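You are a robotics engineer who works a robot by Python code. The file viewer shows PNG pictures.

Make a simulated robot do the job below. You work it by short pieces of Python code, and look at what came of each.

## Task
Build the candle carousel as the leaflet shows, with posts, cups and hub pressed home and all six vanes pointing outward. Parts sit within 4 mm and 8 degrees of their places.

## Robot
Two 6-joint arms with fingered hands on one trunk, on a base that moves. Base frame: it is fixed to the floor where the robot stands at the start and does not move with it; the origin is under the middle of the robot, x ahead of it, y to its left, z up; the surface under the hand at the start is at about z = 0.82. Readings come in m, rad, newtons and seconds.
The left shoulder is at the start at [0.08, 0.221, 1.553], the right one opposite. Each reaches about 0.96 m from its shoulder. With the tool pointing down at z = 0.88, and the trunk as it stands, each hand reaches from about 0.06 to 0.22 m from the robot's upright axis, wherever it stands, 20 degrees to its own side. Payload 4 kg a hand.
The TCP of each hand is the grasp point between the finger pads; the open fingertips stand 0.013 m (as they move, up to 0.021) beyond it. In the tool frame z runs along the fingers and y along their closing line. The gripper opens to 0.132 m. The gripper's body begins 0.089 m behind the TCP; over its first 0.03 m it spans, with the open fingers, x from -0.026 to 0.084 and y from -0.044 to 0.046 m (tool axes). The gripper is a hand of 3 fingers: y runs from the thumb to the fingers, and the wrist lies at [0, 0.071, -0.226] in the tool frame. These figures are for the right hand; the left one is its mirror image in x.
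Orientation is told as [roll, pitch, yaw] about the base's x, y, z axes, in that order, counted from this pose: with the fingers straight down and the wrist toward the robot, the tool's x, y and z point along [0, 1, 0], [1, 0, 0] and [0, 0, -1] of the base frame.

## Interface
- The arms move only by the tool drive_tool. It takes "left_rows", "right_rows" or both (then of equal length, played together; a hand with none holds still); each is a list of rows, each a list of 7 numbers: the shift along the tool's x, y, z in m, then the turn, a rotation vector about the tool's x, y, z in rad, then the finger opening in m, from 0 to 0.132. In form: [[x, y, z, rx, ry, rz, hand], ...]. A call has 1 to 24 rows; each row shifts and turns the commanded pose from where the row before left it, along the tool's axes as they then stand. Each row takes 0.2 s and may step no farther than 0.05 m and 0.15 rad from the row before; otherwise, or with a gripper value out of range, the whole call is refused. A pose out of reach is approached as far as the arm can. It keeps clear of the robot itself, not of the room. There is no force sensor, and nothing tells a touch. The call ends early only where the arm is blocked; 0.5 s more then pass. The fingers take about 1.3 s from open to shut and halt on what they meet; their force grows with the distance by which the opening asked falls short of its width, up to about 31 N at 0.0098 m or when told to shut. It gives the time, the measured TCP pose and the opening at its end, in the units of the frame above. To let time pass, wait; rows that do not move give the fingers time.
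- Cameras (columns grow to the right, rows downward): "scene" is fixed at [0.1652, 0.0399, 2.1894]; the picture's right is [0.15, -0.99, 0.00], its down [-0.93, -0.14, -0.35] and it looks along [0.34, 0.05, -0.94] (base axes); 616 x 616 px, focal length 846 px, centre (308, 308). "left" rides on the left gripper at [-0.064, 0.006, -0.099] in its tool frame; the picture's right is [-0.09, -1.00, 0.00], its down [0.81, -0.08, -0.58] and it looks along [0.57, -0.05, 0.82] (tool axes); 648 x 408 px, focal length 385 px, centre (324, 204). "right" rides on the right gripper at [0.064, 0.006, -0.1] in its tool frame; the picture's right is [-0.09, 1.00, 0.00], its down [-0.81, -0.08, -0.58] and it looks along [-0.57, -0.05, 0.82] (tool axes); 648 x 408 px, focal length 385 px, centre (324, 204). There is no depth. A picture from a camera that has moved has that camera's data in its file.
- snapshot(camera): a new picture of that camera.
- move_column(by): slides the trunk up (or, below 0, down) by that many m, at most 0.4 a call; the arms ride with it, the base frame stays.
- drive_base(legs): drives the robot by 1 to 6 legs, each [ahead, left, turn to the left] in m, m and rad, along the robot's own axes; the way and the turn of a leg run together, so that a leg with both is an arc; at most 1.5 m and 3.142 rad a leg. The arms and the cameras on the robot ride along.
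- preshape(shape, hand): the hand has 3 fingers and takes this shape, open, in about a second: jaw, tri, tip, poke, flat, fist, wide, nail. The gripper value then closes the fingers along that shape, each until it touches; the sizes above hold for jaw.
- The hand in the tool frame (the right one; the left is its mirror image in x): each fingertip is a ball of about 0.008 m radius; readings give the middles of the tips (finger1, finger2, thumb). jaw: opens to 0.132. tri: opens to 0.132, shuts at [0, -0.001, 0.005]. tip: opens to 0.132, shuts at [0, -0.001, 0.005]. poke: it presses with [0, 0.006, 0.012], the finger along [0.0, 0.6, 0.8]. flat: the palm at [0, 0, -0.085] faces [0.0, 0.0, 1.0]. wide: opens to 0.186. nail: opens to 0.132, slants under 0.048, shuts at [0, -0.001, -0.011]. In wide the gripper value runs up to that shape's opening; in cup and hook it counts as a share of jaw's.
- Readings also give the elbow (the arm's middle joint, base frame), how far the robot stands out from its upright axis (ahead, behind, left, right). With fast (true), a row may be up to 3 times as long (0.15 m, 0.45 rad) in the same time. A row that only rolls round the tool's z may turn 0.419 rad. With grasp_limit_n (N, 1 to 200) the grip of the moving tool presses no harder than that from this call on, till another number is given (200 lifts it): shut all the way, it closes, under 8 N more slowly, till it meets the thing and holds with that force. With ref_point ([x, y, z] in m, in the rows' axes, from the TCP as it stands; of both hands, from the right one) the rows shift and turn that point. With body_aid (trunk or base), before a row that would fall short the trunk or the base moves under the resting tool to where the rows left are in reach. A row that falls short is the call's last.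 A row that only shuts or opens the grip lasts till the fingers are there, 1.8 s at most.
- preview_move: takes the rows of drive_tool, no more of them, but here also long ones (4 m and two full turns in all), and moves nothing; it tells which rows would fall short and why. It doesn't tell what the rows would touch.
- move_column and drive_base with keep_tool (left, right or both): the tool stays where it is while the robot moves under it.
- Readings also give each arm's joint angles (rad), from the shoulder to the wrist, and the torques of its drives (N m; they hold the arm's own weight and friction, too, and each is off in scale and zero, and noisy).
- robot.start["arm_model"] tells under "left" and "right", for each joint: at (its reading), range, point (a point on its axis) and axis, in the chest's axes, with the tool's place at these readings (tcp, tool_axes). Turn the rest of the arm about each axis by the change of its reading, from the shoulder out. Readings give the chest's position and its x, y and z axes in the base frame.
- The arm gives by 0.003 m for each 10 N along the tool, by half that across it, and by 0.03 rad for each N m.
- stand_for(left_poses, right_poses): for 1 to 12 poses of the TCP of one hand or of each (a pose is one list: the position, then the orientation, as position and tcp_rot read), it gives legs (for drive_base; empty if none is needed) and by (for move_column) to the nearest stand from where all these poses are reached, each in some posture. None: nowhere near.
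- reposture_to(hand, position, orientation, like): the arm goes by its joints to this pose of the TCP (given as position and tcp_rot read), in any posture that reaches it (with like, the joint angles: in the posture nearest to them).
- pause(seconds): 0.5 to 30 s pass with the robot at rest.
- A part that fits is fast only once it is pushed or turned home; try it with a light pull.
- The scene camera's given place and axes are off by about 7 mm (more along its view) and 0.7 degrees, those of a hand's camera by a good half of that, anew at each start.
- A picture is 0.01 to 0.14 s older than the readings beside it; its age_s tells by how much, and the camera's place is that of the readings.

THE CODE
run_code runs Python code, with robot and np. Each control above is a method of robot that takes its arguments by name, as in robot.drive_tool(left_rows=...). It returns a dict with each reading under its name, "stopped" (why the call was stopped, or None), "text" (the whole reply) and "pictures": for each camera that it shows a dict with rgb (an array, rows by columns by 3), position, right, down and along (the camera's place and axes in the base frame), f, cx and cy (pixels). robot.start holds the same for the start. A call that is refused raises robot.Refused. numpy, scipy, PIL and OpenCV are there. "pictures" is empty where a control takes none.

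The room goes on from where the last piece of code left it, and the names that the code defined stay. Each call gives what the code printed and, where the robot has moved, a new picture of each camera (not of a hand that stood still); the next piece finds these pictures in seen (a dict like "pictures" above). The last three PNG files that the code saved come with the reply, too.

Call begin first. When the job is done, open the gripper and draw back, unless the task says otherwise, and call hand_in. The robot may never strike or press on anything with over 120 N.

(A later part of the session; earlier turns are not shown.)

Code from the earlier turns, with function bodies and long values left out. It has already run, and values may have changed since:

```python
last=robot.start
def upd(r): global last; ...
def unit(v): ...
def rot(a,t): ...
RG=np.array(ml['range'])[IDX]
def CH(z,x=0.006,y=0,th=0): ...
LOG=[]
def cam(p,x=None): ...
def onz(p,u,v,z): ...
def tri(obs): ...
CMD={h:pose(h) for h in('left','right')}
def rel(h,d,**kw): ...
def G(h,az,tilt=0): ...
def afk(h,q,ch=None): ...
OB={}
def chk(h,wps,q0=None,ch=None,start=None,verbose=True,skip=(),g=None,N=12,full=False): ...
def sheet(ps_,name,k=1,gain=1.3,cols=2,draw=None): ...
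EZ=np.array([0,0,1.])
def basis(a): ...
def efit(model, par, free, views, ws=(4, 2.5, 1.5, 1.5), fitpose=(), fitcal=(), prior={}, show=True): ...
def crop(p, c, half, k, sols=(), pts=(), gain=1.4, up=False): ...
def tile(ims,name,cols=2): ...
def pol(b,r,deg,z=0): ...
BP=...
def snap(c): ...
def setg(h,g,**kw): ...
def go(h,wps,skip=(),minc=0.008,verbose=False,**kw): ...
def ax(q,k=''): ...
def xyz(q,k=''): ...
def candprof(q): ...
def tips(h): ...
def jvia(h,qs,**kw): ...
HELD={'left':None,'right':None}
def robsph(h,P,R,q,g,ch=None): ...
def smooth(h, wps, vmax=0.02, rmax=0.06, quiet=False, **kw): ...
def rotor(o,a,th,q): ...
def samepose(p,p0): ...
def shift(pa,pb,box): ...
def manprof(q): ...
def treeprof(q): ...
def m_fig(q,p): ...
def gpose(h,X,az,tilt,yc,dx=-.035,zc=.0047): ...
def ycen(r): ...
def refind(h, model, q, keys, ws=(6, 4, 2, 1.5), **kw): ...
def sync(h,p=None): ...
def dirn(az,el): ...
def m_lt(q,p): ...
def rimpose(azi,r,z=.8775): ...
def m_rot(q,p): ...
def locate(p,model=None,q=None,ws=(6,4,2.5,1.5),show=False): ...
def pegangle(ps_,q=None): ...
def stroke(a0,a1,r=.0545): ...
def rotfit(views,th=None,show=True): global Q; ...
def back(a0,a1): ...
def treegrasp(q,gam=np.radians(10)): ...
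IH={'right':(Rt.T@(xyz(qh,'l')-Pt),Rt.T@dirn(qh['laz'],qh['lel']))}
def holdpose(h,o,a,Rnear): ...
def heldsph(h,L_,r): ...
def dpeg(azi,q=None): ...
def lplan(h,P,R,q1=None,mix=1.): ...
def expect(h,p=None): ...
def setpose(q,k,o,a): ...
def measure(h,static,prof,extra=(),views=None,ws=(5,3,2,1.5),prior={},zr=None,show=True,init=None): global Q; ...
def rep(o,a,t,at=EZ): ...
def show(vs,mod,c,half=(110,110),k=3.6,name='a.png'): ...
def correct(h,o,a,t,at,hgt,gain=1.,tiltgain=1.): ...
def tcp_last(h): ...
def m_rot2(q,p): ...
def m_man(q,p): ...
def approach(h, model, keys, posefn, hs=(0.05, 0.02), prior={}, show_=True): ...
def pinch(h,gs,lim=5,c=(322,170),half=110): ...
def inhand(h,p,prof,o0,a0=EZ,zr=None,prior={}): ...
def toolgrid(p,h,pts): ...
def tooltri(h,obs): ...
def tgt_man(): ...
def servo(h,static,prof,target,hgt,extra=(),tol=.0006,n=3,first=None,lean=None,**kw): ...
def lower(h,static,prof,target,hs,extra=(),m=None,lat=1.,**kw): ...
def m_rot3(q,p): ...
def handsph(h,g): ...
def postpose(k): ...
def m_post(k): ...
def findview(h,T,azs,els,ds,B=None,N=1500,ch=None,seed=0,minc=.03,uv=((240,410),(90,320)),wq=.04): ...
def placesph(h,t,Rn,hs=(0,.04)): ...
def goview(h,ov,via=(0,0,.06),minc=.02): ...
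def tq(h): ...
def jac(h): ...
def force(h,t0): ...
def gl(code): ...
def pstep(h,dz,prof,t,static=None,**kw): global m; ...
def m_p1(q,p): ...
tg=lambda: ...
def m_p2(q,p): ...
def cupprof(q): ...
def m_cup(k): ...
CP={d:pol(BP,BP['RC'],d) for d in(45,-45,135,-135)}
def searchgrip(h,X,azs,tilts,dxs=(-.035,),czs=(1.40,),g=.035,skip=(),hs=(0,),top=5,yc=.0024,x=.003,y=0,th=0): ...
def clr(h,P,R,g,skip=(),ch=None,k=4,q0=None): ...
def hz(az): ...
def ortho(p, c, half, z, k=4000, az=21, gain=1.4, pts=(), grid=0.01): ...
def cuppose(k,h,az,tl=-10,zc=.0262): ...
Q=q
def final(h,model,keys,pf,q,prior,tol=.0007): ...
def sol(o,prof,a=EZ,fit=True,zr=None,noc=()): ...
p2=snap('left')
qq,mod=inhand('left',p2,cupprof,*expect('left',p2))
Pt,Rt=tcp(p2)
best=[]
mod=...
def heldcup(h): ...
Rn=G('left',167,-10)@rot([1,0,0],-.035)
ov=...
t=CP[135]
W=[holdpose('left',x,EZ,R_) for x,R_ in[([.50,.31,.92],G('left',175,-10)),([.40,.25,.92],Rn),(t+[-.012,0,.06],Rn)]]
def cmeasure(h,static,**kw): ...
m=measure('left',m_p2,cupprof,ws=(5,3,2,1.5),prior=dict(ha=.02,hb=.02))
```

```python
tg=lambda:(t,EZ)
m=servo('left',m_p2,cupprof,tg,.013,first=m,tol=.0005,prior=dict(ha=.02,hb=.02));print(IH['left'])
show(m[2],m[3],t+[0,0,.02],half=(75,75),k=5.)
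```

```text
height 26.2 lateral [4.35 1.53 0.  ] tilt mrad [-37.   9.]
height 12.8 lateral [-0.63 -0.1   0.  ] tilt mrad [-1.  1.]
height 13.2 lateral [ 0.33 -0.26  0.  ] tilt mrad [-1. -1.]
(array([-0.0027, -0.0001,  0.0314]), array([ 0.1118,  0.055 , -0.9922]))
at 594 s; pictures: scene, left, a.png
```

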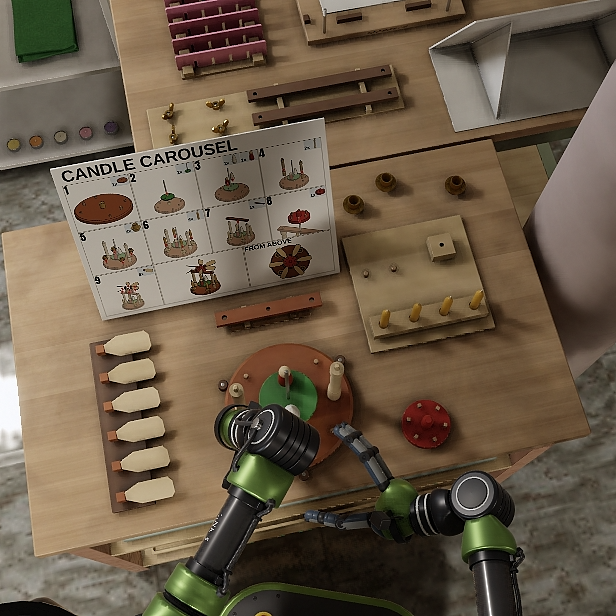

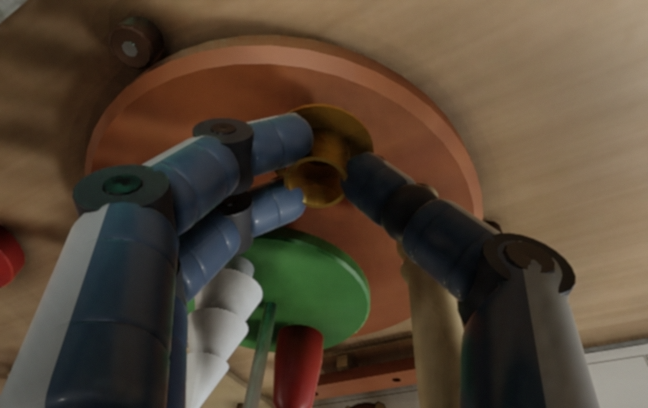

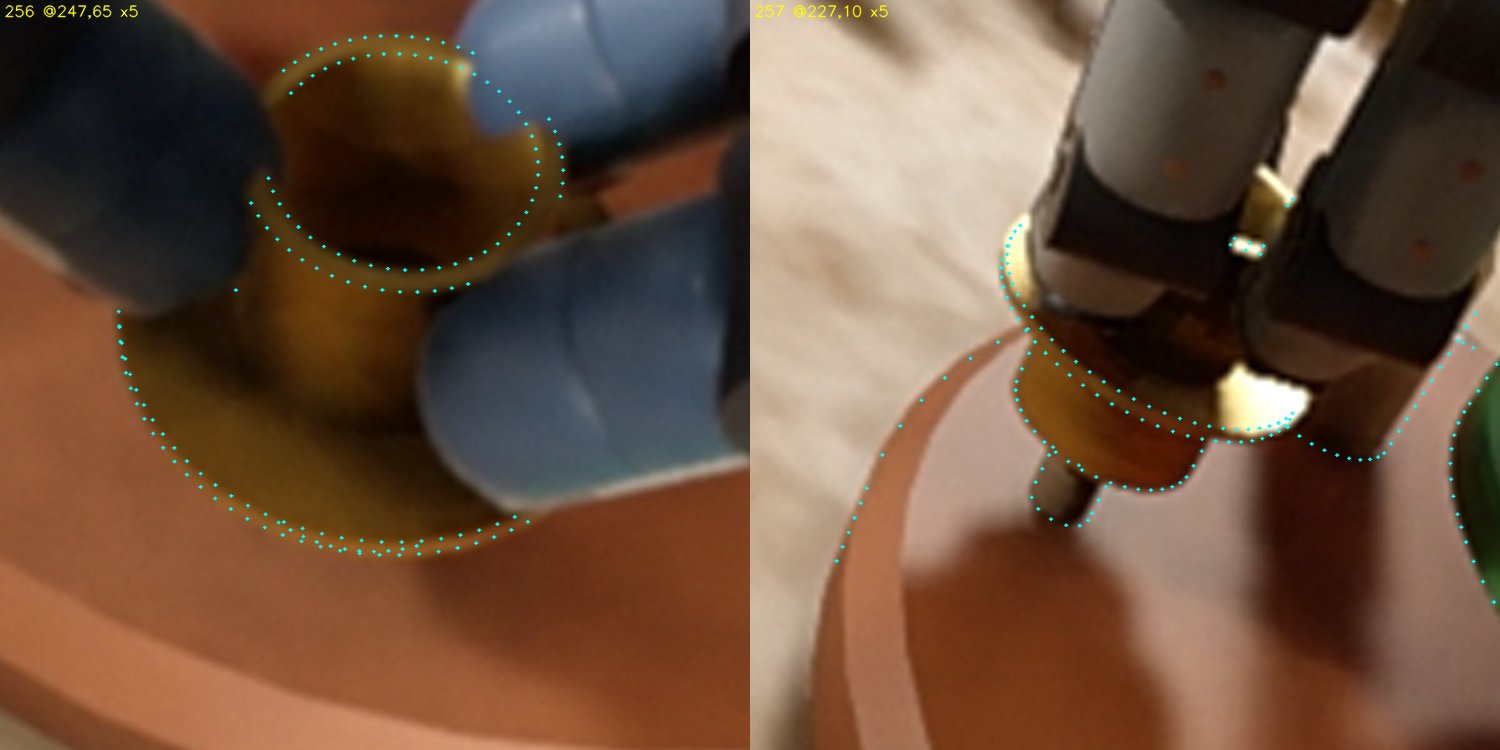

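```python
PC=dict(ha=.02,hb=.02)
t0=tq('left')
m=lower('left',m_p2,cupprof,tg,(.009,.006,.003),m=m,prior=PC)
print(np.round(force('left',t0),1))
if m[0][2]-t[2]<.0045:
    setg('left',0.0,grasp_limit_n=14);upd(robot.pause(seconds=.5));t0=tq('left')
    for i in range(9):
        F=pstep('left',-.002,cupprof,t,m_p2,prior=PC)
        if F[2]<-15 or np.linalg.norm(m[1][:2])>.08: break
show(m[2],m[3],t+[0,0,.02],half=(75,75),k=5.)
```

```text
height 9.4 lateral [ 0.22 -0.68  0.  ] tilt mrad [4. 2.]
   in hand [-2.8899  0.0023 31.2304] [ 0.1162  0.0509 -0.9919] rotor [ -0.8  -0.9 199. ]
height 6.1 lateral [-0.35 -0.13  0.  ] tilt mrad [15.  1.]
   in hand [-3.1776  0.03   31.2848] [ 0.1266  0.05   -0.9907] rotor [ -0.8  -0.9 199. ]
height 3.1 lateral [-0.8   0.02  0.  ] tilt mrad [15.  7.]
   in hand [-3.1258  0.2801 31.4038] [ 0.1258  0.0428 -0.9911] rotor [ -0.8  -0.9 199. ]
[ 0.6 -0.9 -1. ]
height 1.7 lateral [-0.57 -0.26  0.  ] tilt mrad [15. 20.]
  cmd z 875.8 tcp z 876.4 in hand [-3.   0.3 31.3] F [ 3.  -0.  -3.4]
height 0.4 lateral [-0.37 -0.32  0.  ] tilt mrad [14.  7.]
  cmd z 873.8 tcp z 874.7 in hand [-3.1  0.  30.9] F [ 3.6  0.3 -6.5]
height 0.6 lateral [-0.53 -0.27  0.  ] tilt mrad [ 5. -1.]
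  cmd z 871.8 tcp z 874.1 in hand [-3.1  0.  30.1] F [  2.9   2.3 -10. ]
height 0.6 lateral [-0.5  -0.19  0.  ] tilt mrad [ 1. -2.]
  cmd z 869.8 tcp z 873.8 in hand [-2.9 -0.2 29.6] F [  3.6  -0.1 -13. ]
height 0.5 lateral [-0.5  -0.24  0.  ] tilt mrad [ 2. -2.]
  cmd z 867.8 tcp z 873.4 in hand [-3.   0.1 29.4] F [  4.1   1.1 -17.7]
at 600 s; pictures: scene, left, a.png
```

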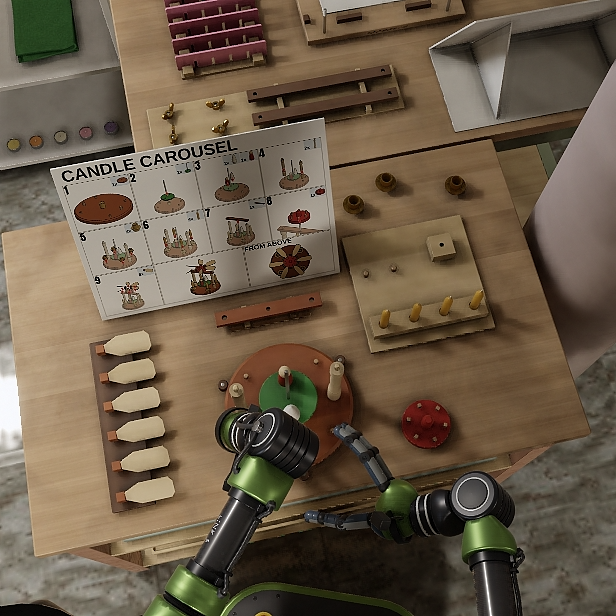

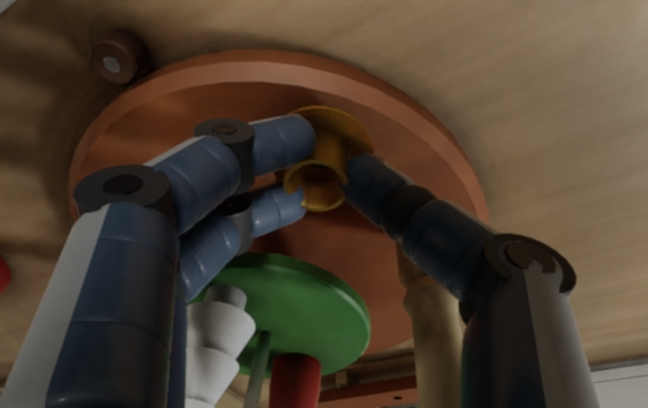

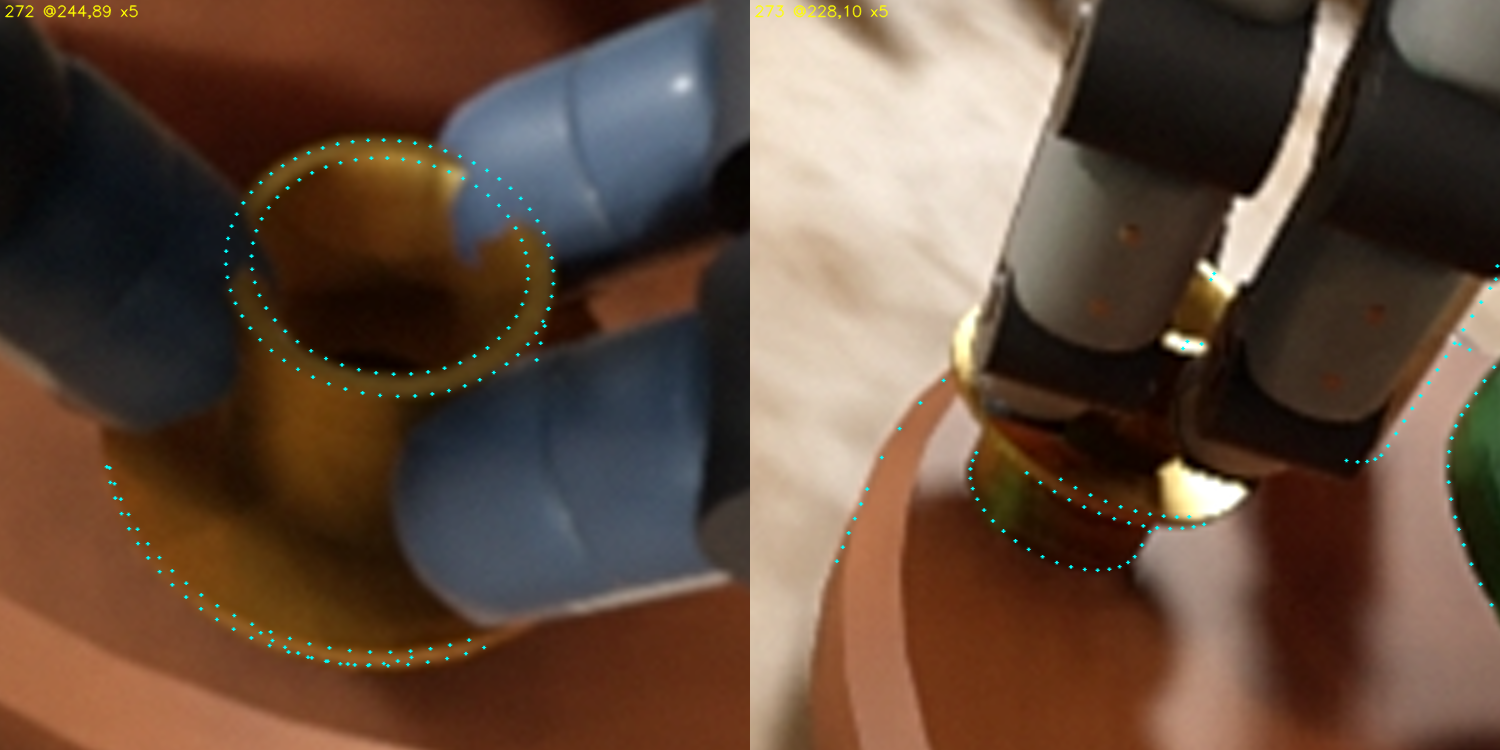

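```python
def pulltest(h,prof,t,static,unload,lim=1.5,n=2,**kw):
    rel(h,[0,0,unload],step=.003,quiet=True)
    setg(h,0.0,grasp_limit_n=lim);upd(robot.pause(seconds=.5));tips(h)
    for i in range(n): pstep(h,.0015,prof,t,static,**kw)
pulltest('left',cupprof,t,m_p2,.0062,n=3,prior=PC)
show(m[2],m[3],t+[0,0,.02],half=(75,75),k=5.)
```

```text
left open 0.012 tips [[-11.8, 12.2, 6.1], [11.3, 13.9, 5.0], [0.2, -15.6, 4.5]]
height 0.5 lateral [-0.55 -0.16  0.  ] tilt mrad [ 3. -1.]
  cmd z 875.5 tcp z 874.9 in hand [-2.8 -0.1 30.9] F [ 0.7  0.  -1.9]
height 0.6 lateral [-0.47 -0.16  0.  ] tilt mrad [ 3. -4.]
  cmd z 877.0 tcp z 875.1 in hand [-2.8 -0.2 31.1] F [ 1.6 -0.5 -2. ]
height 0.5 lateral [-0.39 -0.3   0.  ] tilt mrad [0. 0.]
  cmd z 878.5 tcp z 876.6 in hand [-2.9 -0.4 32.6] F [-0.3  0.3  2.2]
at 604 s; pictures: scene, left, a.png
```

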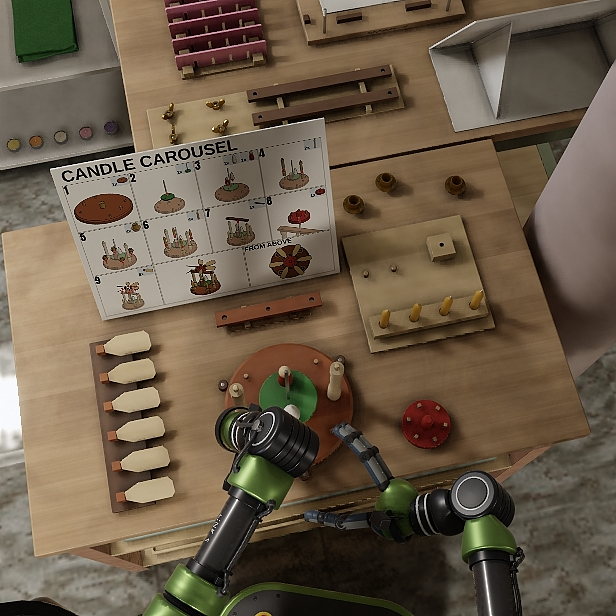

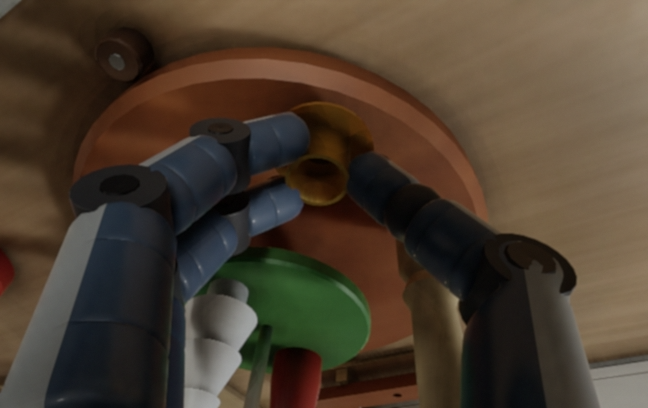

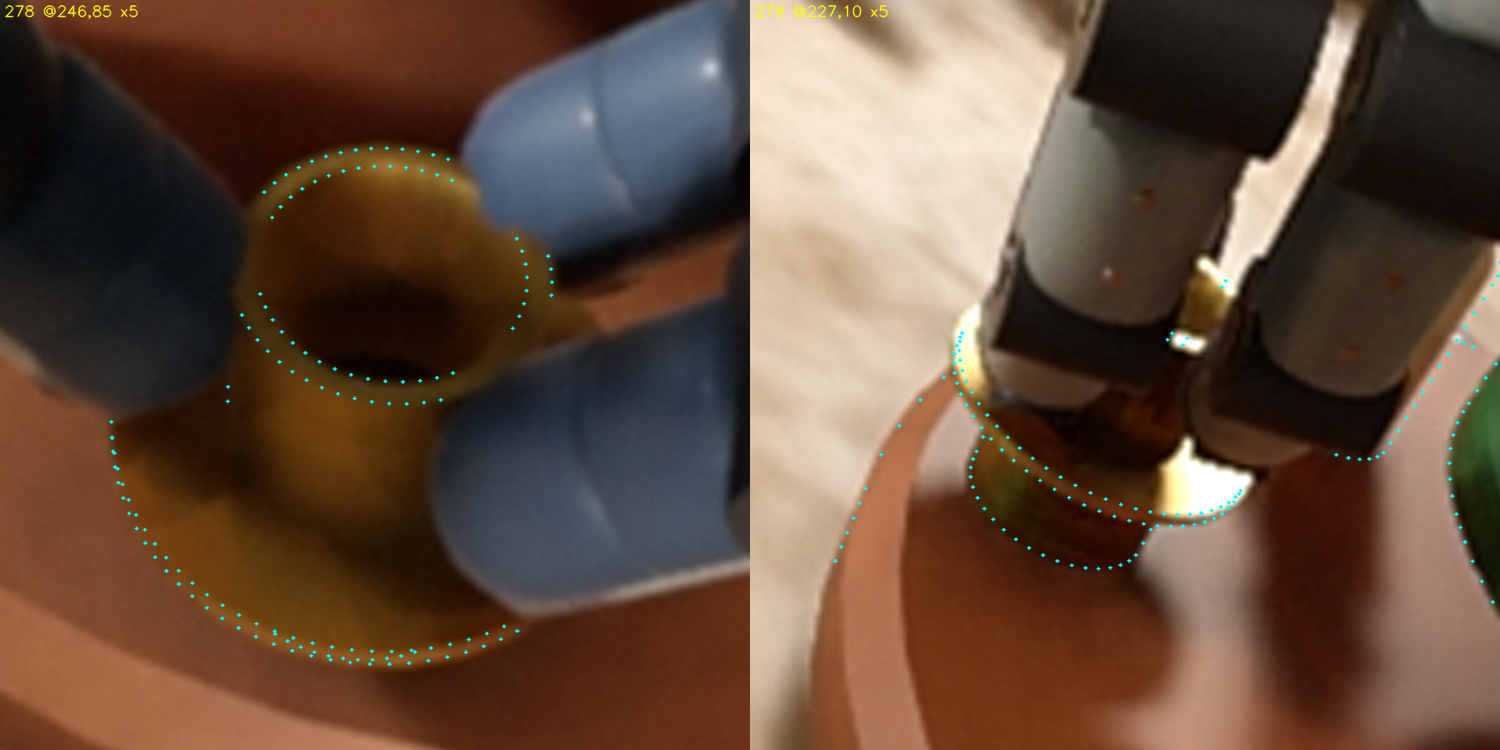

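```python
setg('left',.034,grasp_limit_n=10);upd(robot.pause(seconds=.5));HELD['left']=None
def addcup(d):
    c=CP[d];OB['cup%d'%d]=(c[0],c[1],.0105,.84,.876);OB['cupf%d'%d]=(c[0],c[1],.019,.84,.86);OB.pop('peg%d'%d,None);CUPS.append(d)
CUPS=[];addcup(135)
go('left',[(CMD['left'][0]+[0,0,.02],CMD['left'][1]),(CMD['left'][0]+[-.02,.005,.06],CMD['left'][1])],minc=-.001,step=.01,verbose=True)
CANDS=[]
def m_now(q,p): return m_p2(q,p)+[sol(CP[d]+[0,0,.0003],cupprof(q)) for d in CUPS]+[sol(CP[d]+[0,0,q['kseat']],candprof(q)) for d in CANDS]
vs=[snap('left'),snap('right')]
for p in vs: locate(p,m_p2)
q=dict(Q);setpose(q,'h',t+[0,0,.0003],EZ);mod=lambda q,p:m_p2(q,p)+[sol(xyz(q,'h'),cupprof(q),ax(q,'h'))]
q=efit(mod,q,['hx','hy','hz','ha','hb','uh1','uh2','uH','uR','uF','ur'],vs,fitpose=vs,ws=(2.5,1.5,1.5),prior=dict(uh1=.0005,uh2=.0005,uH=.0005));rep(xyz(q,'h'),ax(q,'h'),t)
tile([crop(p,t+[0,0,.015],(75,75),5.,mod(q,p),up=cam(p)[1][2,1]>0) for p in vs],'a.png',2)
```

```text
wp [0.416  0.1587 0.8985] q [-0.36 -0.16  1.85 -0.66 -1.66 -1.47] margin 0.35 min 0.35 jump 0.01 clear (0.005, 'cup135')
wp [0.396  0.1637 0.9385] q [-0.37 -0.21  2.01 -0.67 -1.75 -1.53] margin 0.25 min 0.25 jump 0.01 clear (0.016, 'cup135')
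left t 607.9 P [0.3985 0.166  0.9366] err mm [ 2.5  2.3 -1.9] mrad [ 0. -1.  3.] open 0.0329 q [-0.37 -0.22  2.02 -0.67 -1.75 -1.53] cz 1.4984
n [705, 940] med [0.44, 0.36]
hx=418.24(0.12) hy=158.00(0.12) hz=843.58(0.20) ha=-2.30(3.81) hb=-6.50(3.61) uh1=13.97(0.21) uh2=15.59(0.20) uH=32.04(0.19) uR=11.79(0.15) uF=18.83(0.05) ur=10.64(0.05)
height 0.2 lateral [-0.27  0.04  0.  ] tilt mrad [-2. -6.]
at 608 s; pictures: scene, left, a.png
```

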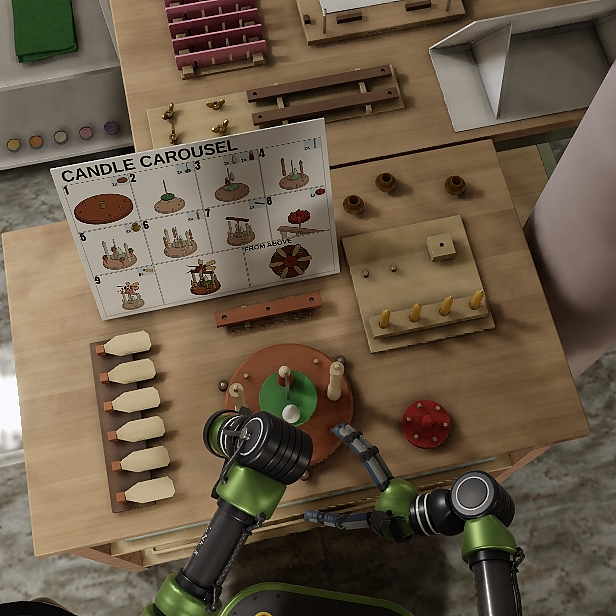

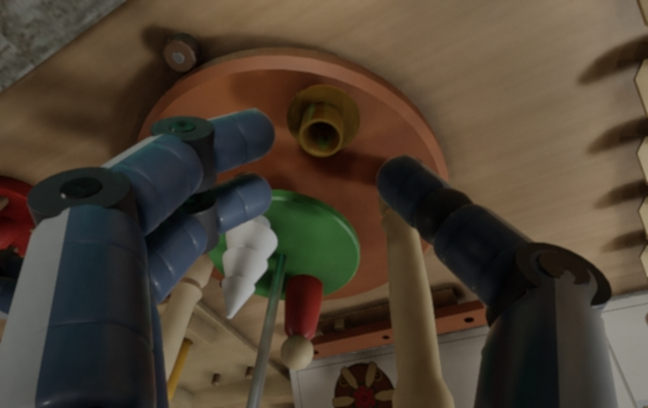

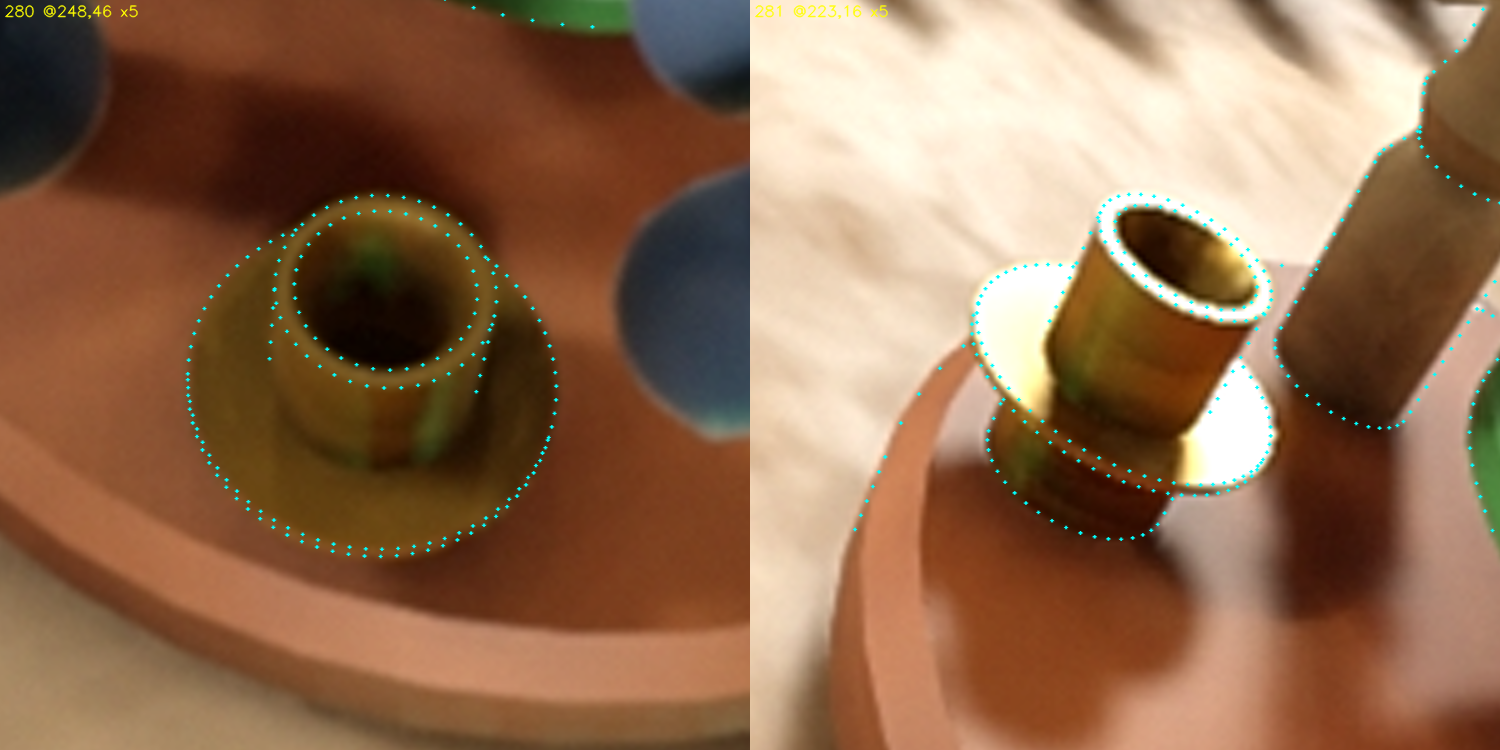

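```python
for k_ in('uh1','uh2','uH','uR','uF','ur'): Q[k_]=q[k_]
Q['ui']=.0089;Q['uH']=.0322
go('left',[(CMD['left'][0]+[-.01,.07,.05],CMD['left'][1])],minc=.015)
print(last['text'])
fv=[]
for T,azs,els,ds in(([.36,-.05,.25],(0,60),(70,85),(.65,.75)),([.40,-.35,.25],(-60,0),(55,75),(.7,.85))):
    ov=findview('right',T,azs,els,ds,N=1000,minc=.05,uv=((280,370),(120,250)))
    if ov:
        goview('right',ov,minc=.03);fv.append(snap('right'))
sheet(fv,'a.png',k=1.25,gain=1.8)
```

```text
left t 609.1 P [0.3877 0.2341 0.9864] err mm [ 1.7  0.4 -2.1] mrad [ 1.  1. -0.] open 0.0329 q [-0.14 -0.26  2.21 -0.64 -1.73 -1.79] cz 1.4984
time_s: 609.1
left_position: [0.3877, 0.2341, 0.9864]
left_tcp_rot: [0.112, -0.054, -1.801]
left_opening: 0.0329
left_shape: jaw
left_fingertips: [[-0.0118, 0.025, 0.0047], [0.0123, 0.0255, 0.0051], [-0.0002, -0.0266, 0.0044]]
left_joint angles: [-0.141, -0.264, 0.0, 2.206, -0.642, -1.731, -1.791]
left_joint torques: [-0.09, 2.98, -1.38, 7.4, -0.63, -0.01, 0.27]
left_elbow: [0.0215, 0.2302, 1.1233]
right_position: [0.3828, 0.0422, 0.9027]
right_tcp_rot: [1.32, -0.552, -0.233]
right_opening: 0.1319
right_shape: jaw
right_fingertips: [[0.0122, 0.0742, 0.0041], [-0.0125, 0.0743, 0.0048], [0.0009, -0.075, 0.004]]
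right_joint angles: [-0.155, -0.188, 0.0, 1.468, 1.028, -1.555, -0.642]
right_joint torques: [0.47, 5.55, -0.13, 6.33, 0.91, -0.13, -0.11]
right_elbow: [0.0464, -0.227, 1.1227]
left joints allow a turn about the tool's z of: [1.047, -0.349]
trunk travel left (down, up): [-0.75, 0.09]
robot x, y, heading: [0.0014, 0.0019, 0.001]
stands out: [0.464, 0.29, 0.304, 0.303]
chest position: [0.0019, 0.0004, 1.4984]
chest axes: [[1.0, 0.0, -0.0011], [0.0, 1.0, -0.0001], [0.0011, 0.0001, 1.0]]
-0.56 [ 0.2987 -0.059   0.7835] [-0.07 -0.28  1.48  0.68 -1.7  -0.03] (0.083, 'hub') (12, 84, 0.66, 342, 198)
-0.58 [ 0.2712 -0.1377  0.7674] [-0.43 -0.2   1.49 -0.42 -1.64 -1.47] (0.107, 'hub') (45, 76, 0.65, 306, 171)
-0.61 [ 0.2214 -0.1528  0.7542] [-0.77 -0.25  1.44 -0.62 -1.64 -1.53] (0.151, 'hub') (37, 73, 0.65, 328, 243)
view (45, 76, 0.65, 306, 171) (0.2640666160784457, (0.044, 'table'), np.float64(0.09819633599509081))
right t 616.7 P [ 0.269  -0.1373  0.7664] err mm [-2.2  0.4 -1. ] mrad [4. 1. 1.] open 0.1319 q [-0.44 -0.21  1.51 -0.41 -1.64 -1.46] cz 1.4974
-0.62 [ 0.2989 -0.2158  0.8206] [-0.59 -0.27  1.6  -0.92 -1.61 -1.79] (0.119, 'hub') (-47, 74, 0.71, 298, 135)
-0.64 [ 0.2718 -0.2366  0.8122] [-0.65 -0.21  1.41 -1.01 -1.74 -1.83] (0.12, 'hub') (-45, 73, 0.71, 321, 229)
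-0.67 [ 0.2322 -0.2571  0.8062] [-0.41 -0.31  1.57 -0.83 -1.75 -1.72] (0.154, 'hub') (-31, 73, 0.71, 294, 240)
view (-47, 74, 0.71, 298, 135) (0.3578125050579102, (0.107, 'hub'), np.float64(0.03579240554377555))
right t 619.6 P [ 0.2966 -0.2146  0.8201] err mm [-2.3  1.2 -0.5] mrad [3. 1. 2.] open 0.1319 q [-0.61 -0.28  1.61 -0.92 -1.62 -1.77] cz 1.4974
at 620 s; pictures: scene, right, left, a.png
```

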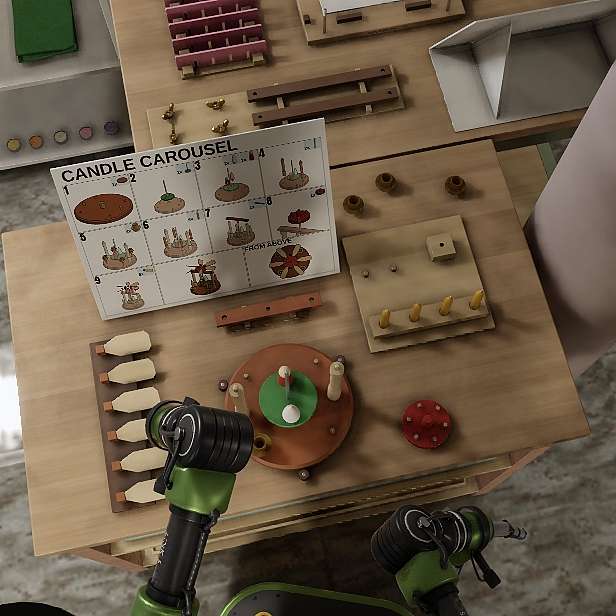

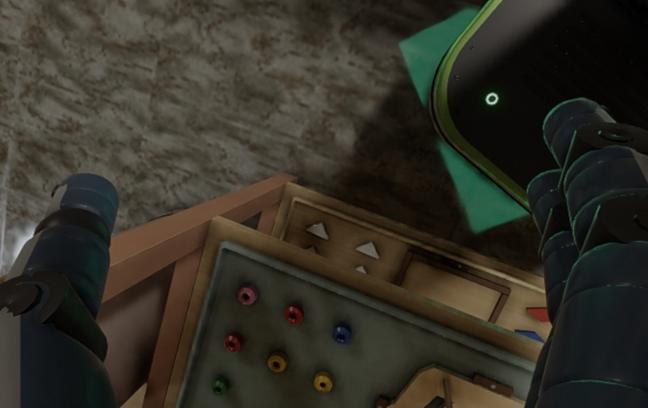

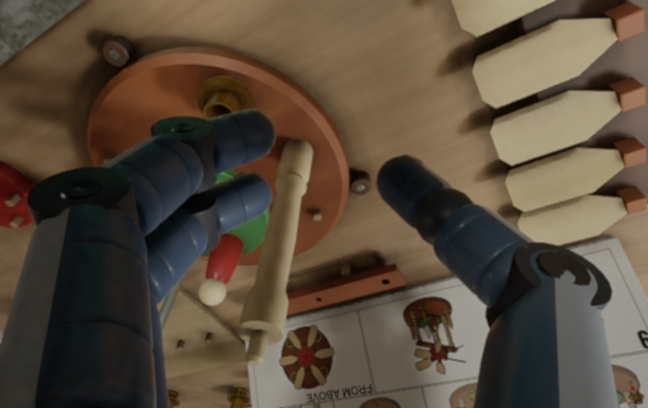

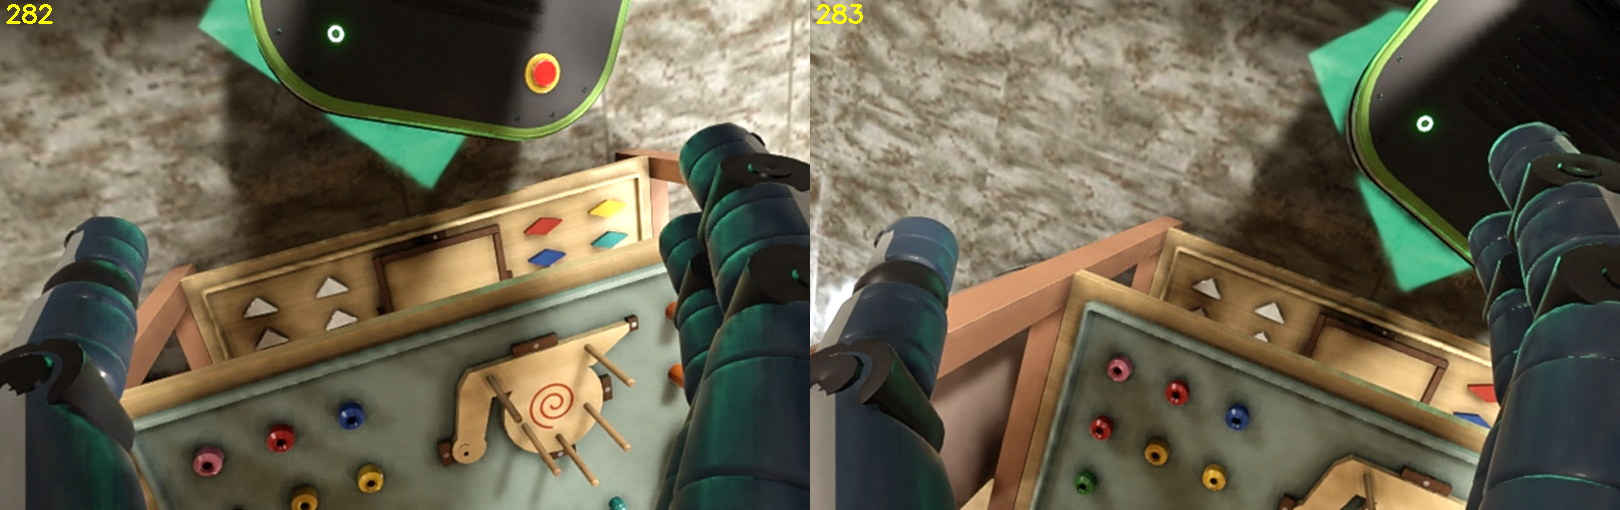

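```python
A_,B_=LOG[282],LOG[283]
def uvt(X): return np.round([X@hz(21),X@hz(111),X[2]],3)
for nm,a,b in[('low shelf corner',(185,281),(1172,229)),('leg foot',(190,266),(1175,217)),('led',(336,34),(1425,124)),('pink spool',(207,463),(1117,370)),('mat',(430,189),(1404,292)),('tri',(260,306),(1209,288))]:
    X,e_=tri([(A_,a[0]/1.25,a[1]/1.25),(B_,(b[0]-810)/1.25,b[1]/1.25)]);print(nm,X,uvt(X),e_)
ps_=snap('scene')
for uv in((35,556),(592,435),(493,140),(2,233)): X=onz(ps_,*uv,.82);print('table corner',X,uvt(X))
for k_ in('cupA','cupB','cupC'): print(k_,uvt(np.array([*OB[k_][:2],.82])))
print(uvt(pol(BP,0,0)))
```

```text
low shelf corner [ 0.5314 -0.3242  0.0974] [ 0.38  -0.493  0.097] [[-0.3, -0.4], [-0.0, 0.6]]
leg foot [ 0.5886 -0.3702 -0.1577] [ 0.417 -0.557 -0.158] [[-0.9, -1.5], [-0.2, 2.0]]
led [ 0.152  -0.1326  0.2519] [ 0.094 -0.178  0.252] [[0.1, 0.3], [0.1, -0.3]]
pink spool [ 0.5839 -0.2232  0.4593] [ 0.465 -0.418  0.459] [[0.4, 0.4], [-0.1, -0.6]]
mat [ 0.362   0.1035 -0.08  ] [ 0.375 -0.033 -0.08 ] [[0.2, 0.3], [-0.0, -0.4]]
tri [ 0.5662 -0.2046  0.1034] [ 0.455 -0.394  0.103] [[0.4, 0.5], [-0.0, -0.7]]
table corner [0.1927 0.4733 0.82  ] [0.35  0.373 0.82 ]
table corner [ 0.5167 -0.3762  0.82  ] [ 0.348 -0.536  0.82 ]
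table corner [ 1.0463 -0.1731  0.82  ] [ 0.915 -0.537  0.82 ]
table corner [0.7216 0.6773 0.82  ] [0.916 0.374 0.82 ]
cupA [ 0.849 -0.25   0.82 ]
cupB [ 0.881 -0.319  0.82 ]
cupC [ 0.842 -0.44   0.82 ]
[ 0.507 -0.062  0.843]
at 620 s; pictures: none, as the robot has not moved
```

```python
for uv in((250,30),(275,80),(330,113),(430,127),(525,140),(580,125),(615,70),(628,10)):
    print([np.round(onz(A_,uv[0]/1.25,uv[1]/1.25,z)[:2],3) for z in(.25,.2)])
for uv in((185,281),(400,222),(648,157)): print('shelf',uvt(onz(A_,uv[0]/1.25,uv[1]/1.25,.1)))
for uv in((125,392),(400,310),(660,236)): print('upper',uvt(onz(A_,uv[0]/1.25,uv[1]/1.25,.45)))
for u_,v_,th_ in((.07,-.08,21),(.09,-.10,21),(.06,-.12,21)):
    B0=u_*hz(21)+v_*hz(111);print('stand',u_,v_,th_,B0)
    for k_ in('cupA','cupB','cupC'):
        print(k_);searchgrip('right',[*OB[k_][:2],.848],range(-180,180,15),(-10,),czs=(1.15,1.25,1.35),skip=(k_,),hs=(0,.06),top=2,x=B0[0],y=B0[1],th=np.radians(th_))
```

```text
[array([ 0.164, -0.23 ]), array([ 0.158, -0.235])]
[array([ 0.214, -0.198]), array([ 0.212, -0.201])]
[array([ 0.242, -0.13 ]), array([ 0.242, -0.128])]
[array([ 0.241, -0.001]), array([0.24 , 0.011])]
[array([0.239, 0.133]), array([0.239, 0.157])]
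[array([0.208, 0.209]), array([0.205, 0.239])]
[array([0.131, 0.242]), array([0.122, 0.274])]
[array([0.056, 0.24 ]), array([0.041, 0.272])]
shelf [ 0.38  -0.492  0.1  ]
shelf [ 0.377 -0.134  0.1  ]
shelf [0.379 0.332 0.1  ]
upper [ 0.372 -0.462  0.45 ]
upper [ 0.369 -0.2    0.45 ]
upper [0.37  0.085 0.45 ]
stand 0.07 -0.08 21 [ 0.094  -0.0496  0.    ]
cupA
   (0.235, 1.15, -90, -10, -0.035, array([-0.05,  0.89,  1.17, -0.13, -1.4 , -2.68]), 0.31, (0.019, 'table'))
   (0.235, 1.15, -30, -10, -0.035, array([ 0.03,  1.07,  0.82,  0.53, -1.46,  2.55]), 0.4, (0.019, 'table'))
cupB
   (0.235, 1.15, -135, -10, -0.035, array([-0.03,  1.03,  0.89, -0.55, -1.51, -1.98]), 0.41, (0.019, 'table'))
   (0.235, 1.15, -135, -10, -0.035, array([-0.03,  1.03,  0.89,  2.6 ,  1.51,  1.16]), 0.27, (0.019, 'table'))
cupC
   (0.235, 1.15, -150, -10, -0.035, array([ 0.13,  0.96,  1.05, -0.58, -1.62, -1.95]), 0.3, (0.019, 'table'))
   (0.235, 1.15, -150, -10, -0.035, array([0.13, 0.96, 1.05, 2.56, 1.62, 1.19]), 0.3, (0.019, 'table'))
stand 0.09 -0.1 21 [ 0.1199 -0.0611  0.    ]
cupA
   (0.235, 1.15, -30, -10, -0.035, array([-0.  ,  0.99,  0.98,  0.52, -1.52,  2.62]), 0.33, (0.019, 'table'))
   (0.235, 1.15, -15, -10, -0.035, array([ 0.  ,  1.06,  0.83,  0.62, -1.59,  2.37]), 0.34, (0.019, 'table'))
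cupB
   (0.235, 1.15, -135, -10, -0.035, array([-0.06,  0.96,  1.04, -0.56, -1.58, -2.  ]), 0.33, (0.019, 'table'))
   (0.235, 1.15, -135, -10, -0.035, array([-0.06,  0.96,  1.04,  2.58,  1.58,  1.15]), 0.28, (0.019, 'table'))
cupC
   (0.235, 1.15, -135, -10, -0.035, array([ 0.13,  0.86,  1.25, -0.47, -1.59, -2.2 ]), 0.32, (0.019, 'table'))
   (0.235, 1.15, -120, -10, -0.035, array([ 0.16,  0.84,  1.28, -0.31, -1.51, -2.43]), 0.39, (0.019, 'table'))
stand 0.06 -0.12 21 [ 0.099  -0.0905  0.    ]
cupA
   (0.235, 1.15, -90, -10, -0.035, array([-0.11,  0.94,  1.09, -0.17, -1.37, -2.62]), 0.36, (0.019, 'table'))
   (0.235, 1.15, -30, -10, -0.035, array([-0.03,  1.12,  0.72,  0.51, -1.38,  2.57]), 0.38, (0.019, 'table'))
cupB
   (0.235, 1.15, -135, -10, -0.035, array([-0.09,  1.09,  0.78, -0.57, -1.49, -1.91]), 0.43, (0.019, 'table'))
   (0.235, 1.15, -135, -10, -0.035, array([-0.09,  1.09,  0.78,  2.57,  1.49,  1.24]), 0.29, (0.019, 'table'))
cupC
   (0.235, 1.15, -150, -10, -0.035, array([ 0.07,  0.98,  1.01, -0.61, -1.64, -1.89]), 0.28, (0.019, 'table'))
   (0.235, 1.15, -150, -10, -0.035, array([0.07, 0.98, 1.01, 2.53, 1.64, 1.25]), 0.28, (0.019, 'table'))
at 620 s; pictures: none, as the robot has not moved
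```

```python
B0=.085*hz(21)-.09*hz(111);kw=dict(x=B0[0],y=B0[1],th=np.radians(21));print(B0)
for d in(45,-45,-135):
    print(d);searchgrip('right',CP[d]+[0,0,.026],range(-180,180,10),(-10,),czs=(1.30,1.40,1.50,1.58),skip=('base','peg','rotor'),hs=(0,.03),top=5,**kw)
for k_ in('cupA','cupB','cupC'):
    print(k_);o=searchgrip('right',[*OB[k_][:2],.848],range(-180,180,15),(-10,),czs=(1.15,1.20,1.25,1.30,1.35,1.40),skip=(k_,),hs=(0,.06),top=0,**kw)
    for cz in(1.15,1.2,1.25,1.3,1.35,1.4): print('  ',cz,sorted(set(a[2] for a in o if a[1]==cz and a[5][4]<0 and a[6]>.15 and a[7][0]>.012)))
```

```text
[ 0.1116 -0.0536  0.    ]
45
   (0.275, 1.5, 50, -10, -0.035, array([-0.53,  0.5 ,  0.91,  0.67, -1.57,  1.6 ]), 0.36, (0.023, 'man'))
   (0.275, 1.5, 50, -10, -0.035, array([-0.53,  0.5 ,  0.91, -2.47,  1.57, -1.54]), 0.36, (0.023, 'man'))
   (0.215, 1.5, 40, -10, -0.035, array([-0.52,  0.46,  0.98,  0.68, -1.49,  1.74]), 0.44, (0.017, 'man'))
   (0.215, 1.5, 40, -10, -0.035, array([-0.52,  0.46,  0.98, -2.46,  1.49, -1.4 ]), 0.4, (0.017, 'man'))
   (0.215, 1.58, 40, -10, -0.035, array([-0.52,  0.68,  0.32,  0.76, -1.16,  1.45]), 0.28, (0.017, 'man'))
-45
   (0.235, 1.4, 0, -10, -0.035, array([-0.27,  0.17,  1.69,  0.61, -1.54,  2.36]), 0.39, (0.019, 'postR'))
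   (0.235, 1.4, 0, -10, -0.035, array([-0.27,  0.17,  1.69, -2.53,  1.54, -0.79]), 0.33, (0.019, 'postR'))
   (0.235, 1.5, 0, -10, -0.035, array([-0.27,  0.16,  1.41,  0.64, -1.31,  2.18]), 0.63, (0.019, 'postR'))
   (0.235, 1.5, 0, -10, -0.035, array([-0.27,  0.16,  1.41, -2.5 ,  1.31, -0.96]), 0.35, (0.019, 'postR'))
   (0.235, 1.58, 0, -10, -0.035, array([-0.27,  0.22,  1.09,  0.7 , -1.11,  2.01]), 0.82, (0.019, 'postR'))
-135
   (0.235, 1.5, -130, -10, -0.035, array([-0.78, -0.18,  1.78, -0.68, -1.63, -1.27]), 0.31, (0.019, 'tree'))
   (0.235, 1.5, -130, -10, -0.035, array([-0.78, -0.18,  1.78,  2.46,  1.63,  1.87]), 0.31, (0.019, 'tree'))
   (0.235, 1.58, -130, -10, -0.035, array([-0.78, -0.14,  1.5 , -0.69, -1.45, -1.12]), 0.49, (0.019, 'tree'))
   (0.235, 1.58, -130, -10, -0.035, array([-0.78, -0.14,  1.5 ,  2.45,  1.45,  2.02]), 0.4, (0.019, 'tree'))
   (0.205, 1.5, -120, -10, -0.035, array([-0.77, -0.21,  1.81, -0.68, -1.51, -1.41]), np.float64(0.42), (0.016, 'postR'))
cupA
   1.15 [-30, -15, 0]
   1.2 [-105, -90, -30, -15, 0]
   1.25 [-105, -90, -45, -30, -15]
   1.3 [-105, -90, -45, -30]
   1.35 [-105, -90, -45]
   1.4 [-105, -90]
cupB
   1.15 [-135, -120, -105, -90, -45, -30]
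   1.2 [-135, -120, -105, -90, -45, -30]
   1.25 [-135, -120, -105, -90, -45]
   1.3 [-135, -120, -105, -90]
   1.35 [-135, -120, -105, -90]
   1.4 []
cupC
   1.15 [-150, -135, -120, -105, -45, -30, -15]
   1.2 [-165, -150, -135, -120, -105, -60, -45, -30, -15]
   1.25 [-180, -165, -150, -135, -120, -105, -60, -45, -30]
   1.3 [-180, -165, -150, -135, -120, -105, -60, -45]
   1.35 [-165, -150, -135, -120, -105, -60]
   1.4 [-150, -135, -120, -105]
at 620 s; pictures: none, as the robot has not moved
```

```python
print(RG.T)
for h,qq_ in(('left',[.25,-.25,2.25,-.3,-.6,-1.7]),('left',[.35,-.3,2.3,-.2,-.4,-1.6]),('right',[-.1,-.2,2.3,-.5,-1.4,-1.9])):
    for ch in(None,CH(1.5,**kw),CH(1.22,**kw)):
        P,R,E,Wr=afk(h,np.array(qq_),ch);print(h,uvt(P),uvt(E),R[:,2],clr(h,P,R,.132,ch=ch,q0=np.array(qq_),k=3))
```

```text
[[-1.8675 -1.1519  0.0349 -2.8623 -2.0071 -3.002 ]
 [ 1.8675  2.1642  2.5656  2.8623  2.0071  3.002 ]]
left [0.634 0.076 1.167] [0.095 0.186 1.125] [ 0.8998 -0.2459 -0.3605] (array([ 0.25, -0.25,  2.25, -0.3 , -0.6 , -1.7 ]), 0.32, [('postLpin', 141), ('spindle', 141), ('postL', 151)])
left [0.649 0.208 1.17 ] [0.106 0.117 1.127] [ 0.9284  0.093  -0.3597] (array([ 0.25, -0.25,  2.25, -0.3 , -0.6 , -1.7 ]), 0.32, [('leaflet', 196), ('postLpin', 203), ('postL', 207)])
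left [0.649 0.208 0.89 ] [0.106 0.117 0.847] [ 0.9284  0.093  -0.3597] (array([ 0.25, -0.25,  2.25, -0.3 , -0.6 , -1.7 ]), 0.32, [('vane1', -8), ('vane0', -7), ('vane3', 1)])
left [0.626 0.1   1.226] [0.076 0.181 1.128] [ 0.962  -0.2524 -0.1045] (array([ 0.35, -0.3 ,  2.3 , -0.2 , -0.4 , -1.6 ]), 0.27, [('postLpin', 195), ('spindle', 196), ('postL', 206)])
left [0.633 0.228 1.23 ] [0.09  0.106 1.131] [ 0.9886  0.1091 -0.1036] (array([ 0.35, -0.3 ,  2.3 , -0.2 , -0.4 , -1.6 ]), 0.27, [('other', 200), ('postLpin', 248), ('leaflet', 250)])
left [0.633 0.228 0.95 ] [0.09  0.106 0.851] [ 0.9886  0.1091 -0.1036] (array([ 0.35, -0.3 ,  2.3 , -0.2 , -0.4 , -1.6 ]), 0.27, [('vane3', 27), ('vane5', 30), ('vane2', 31)])
right [ 0.373 -0.368  1.066] [-0.044 -0.223  1.123] [ 0.4179  0.1976 -0.8867] (array([-0.1, -0.2,  2.3, -0.5, -1.4, -1.9]), 0.27, [('hub', 191), ('postR', 194), ('postRpin', 197)])
right [ 0.564 -0.3    1.069] [ 0.123 -0.314  1.125] [ 0.32    0.3346 -0.8863] (array([-0.1, -0.2,  2.3, -0.5, -1.4, -1.9]), 0.27, [('postRpin', 100), ('postR', 101), ('candle2', 143)])
right [ 0.564 -0.3    0.789] [ 0.123 -0.314  0.845] [ 0.32    0.3346 -0.8863] (array([-0.1, -0.2,  2.3, -0.5, -1.4, -1.9]), 0.27, [('table', -51), ('candle2', 9), ('hub', 20)])
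at 620 s; pictures: none, as the robot has not moved
```

```python
QPL=np.array([.35,-.2,2.48,-.2,-.4,-1.6]);QPR=np.array([-.15,-.1,2.3,-.5,-1.4,-1.9])
for ch in(CH(1.5,**kw),CH(1.2,**kw)):
    P,R,E,Wr=afk('left',QPL,ch);print(uvt(P),uvt(E),clr('left',P,R,.132,ch=ch,q0=QPL,k=3))
setg('left',.132)
W=jvia('left',[QPL]);print(chk('left',W,verbose=False,full=True,N=1));go('left',W,minc=.03,step=.04,rstep=.12)
W=jvia('right',[QPR]);print(chk('right',W,verbose=False,full=True,N=1));go('right',W,minc=.03,step=.04,rstep=.12)
print(last['stands out'],last['robot x, y, heading'])
```

```text
[0.622 0.224 1.373] [0.125 0.119 1.125] (array([ 0.35, -0.2 ,  2.48, -0.2 , -0.4 , -1.6 ]), 0.09, [('other', 206), ('vane5', 295), ('postLpin', 302)])
[0.622 0.224 1.073] [0.125 0.119 0.825] (array([ 0.35, -0.2 ,  2.48, -0.2 , -0.4 , -1.6 ]), 0.09, [('vane5', 59), ('vane4', 86), ('table', 92)])
(0.08563093918865627, (0.029, 'postLpin'), np.float64(0.0890643758081694))
Traceback (most recent call last):
  File "code151", line 5, in <module>
    W=jvia('left',[QPL]);print(chk('left',W,verbose=False,full=True,N=1));go('left',W,minc=.03,step=.04,rstep=.12)
                                                                          ~~^^^^^^^^^^^^^^^^^^^^^^^^^^^^^^^^^^^^^^
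  File "code28", line 5, in go
    raise Exception('plan refused: margin %.2f clear %s jump %.2f'%(mm,cl,jump))
Exception: plan refused: margin 0.09 clear (0.029, 'postLpin') jump 0.02
at 621 s; pictures: scene, left
```

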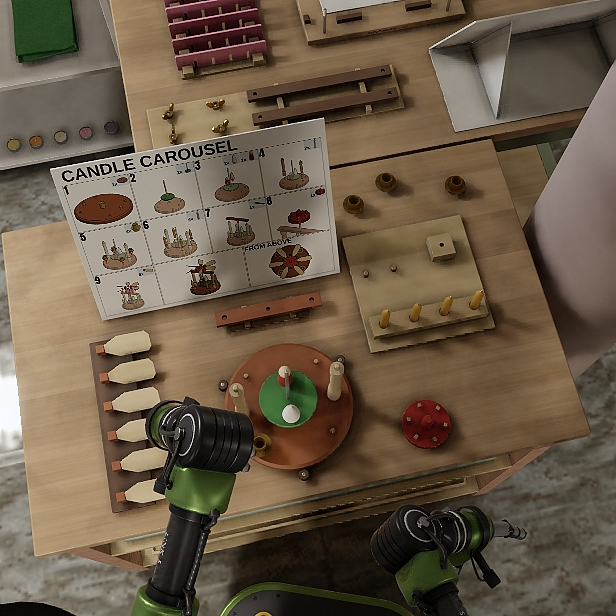

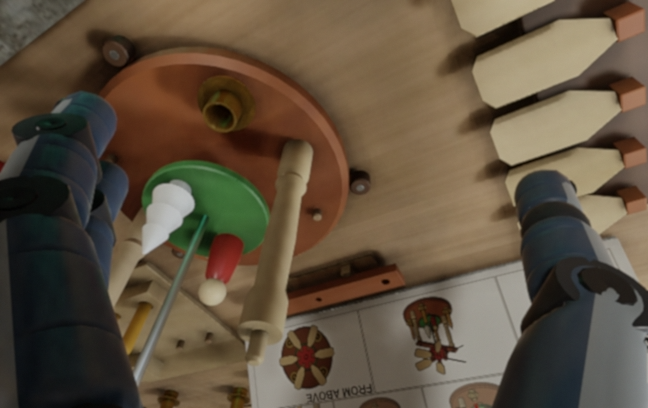

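```python
go('left',[(CMD['left'][0]+[0,.06,.04],CMD['left'][1])],minc=.02)
W=jvia('left',[QPL]);print(chk('left',W,verbose=False,full=True,N=1));go('left',W,minc=.03,step=.04,rstep=.12)
W=jvia('right',[QPR]);print(chk('right',W,verbose=False,full=True,N=1));go('right',W,minc=.03,step=.04,rstep=.12)
print(last['stands out'],last['robot x, y, heading'])
```

```text
left t 621.7 P [0.3896 0.2943 1.0269] err mm [ 3.6  0.6 -1.6] mrad [-3. -1. -1.] open 0.1315 q [ 0.09 -0.23  2.3  -0.58 -1.72 -2.04] cz 1.4974
(0.08563150135395015, (0.055, 'postLpin'), np.float64(0.0884534536925029))
left t 625.2 P [0.5401 0.3149 1.3686] err mm [ 1.6  0.5 -0.8] mrad [-0.  3.  2.] open 0.1315 q [ 0.36 -0.2   2.49 -0.17 -0.4  -1.62] cz 1.4974
(0.2656312968706245, (0.085, 'hub'), np.float64(0.08699864330268947))
right t 629.0 P [ 0.5161 -0.1832  1.1063] err mm [-3.6  0.3 -1.8] mrad [ 7.  4. -0.] open 0.1319 q [-0.15 -0.12  2.33 -0.49 -1.4  -1.9 ] cz 1.4974
[0.572, 0.29, 0.399, 0.302] [0.0014, 0.0019, 0.001]
at 629 s; pictures: scene, right, left
```

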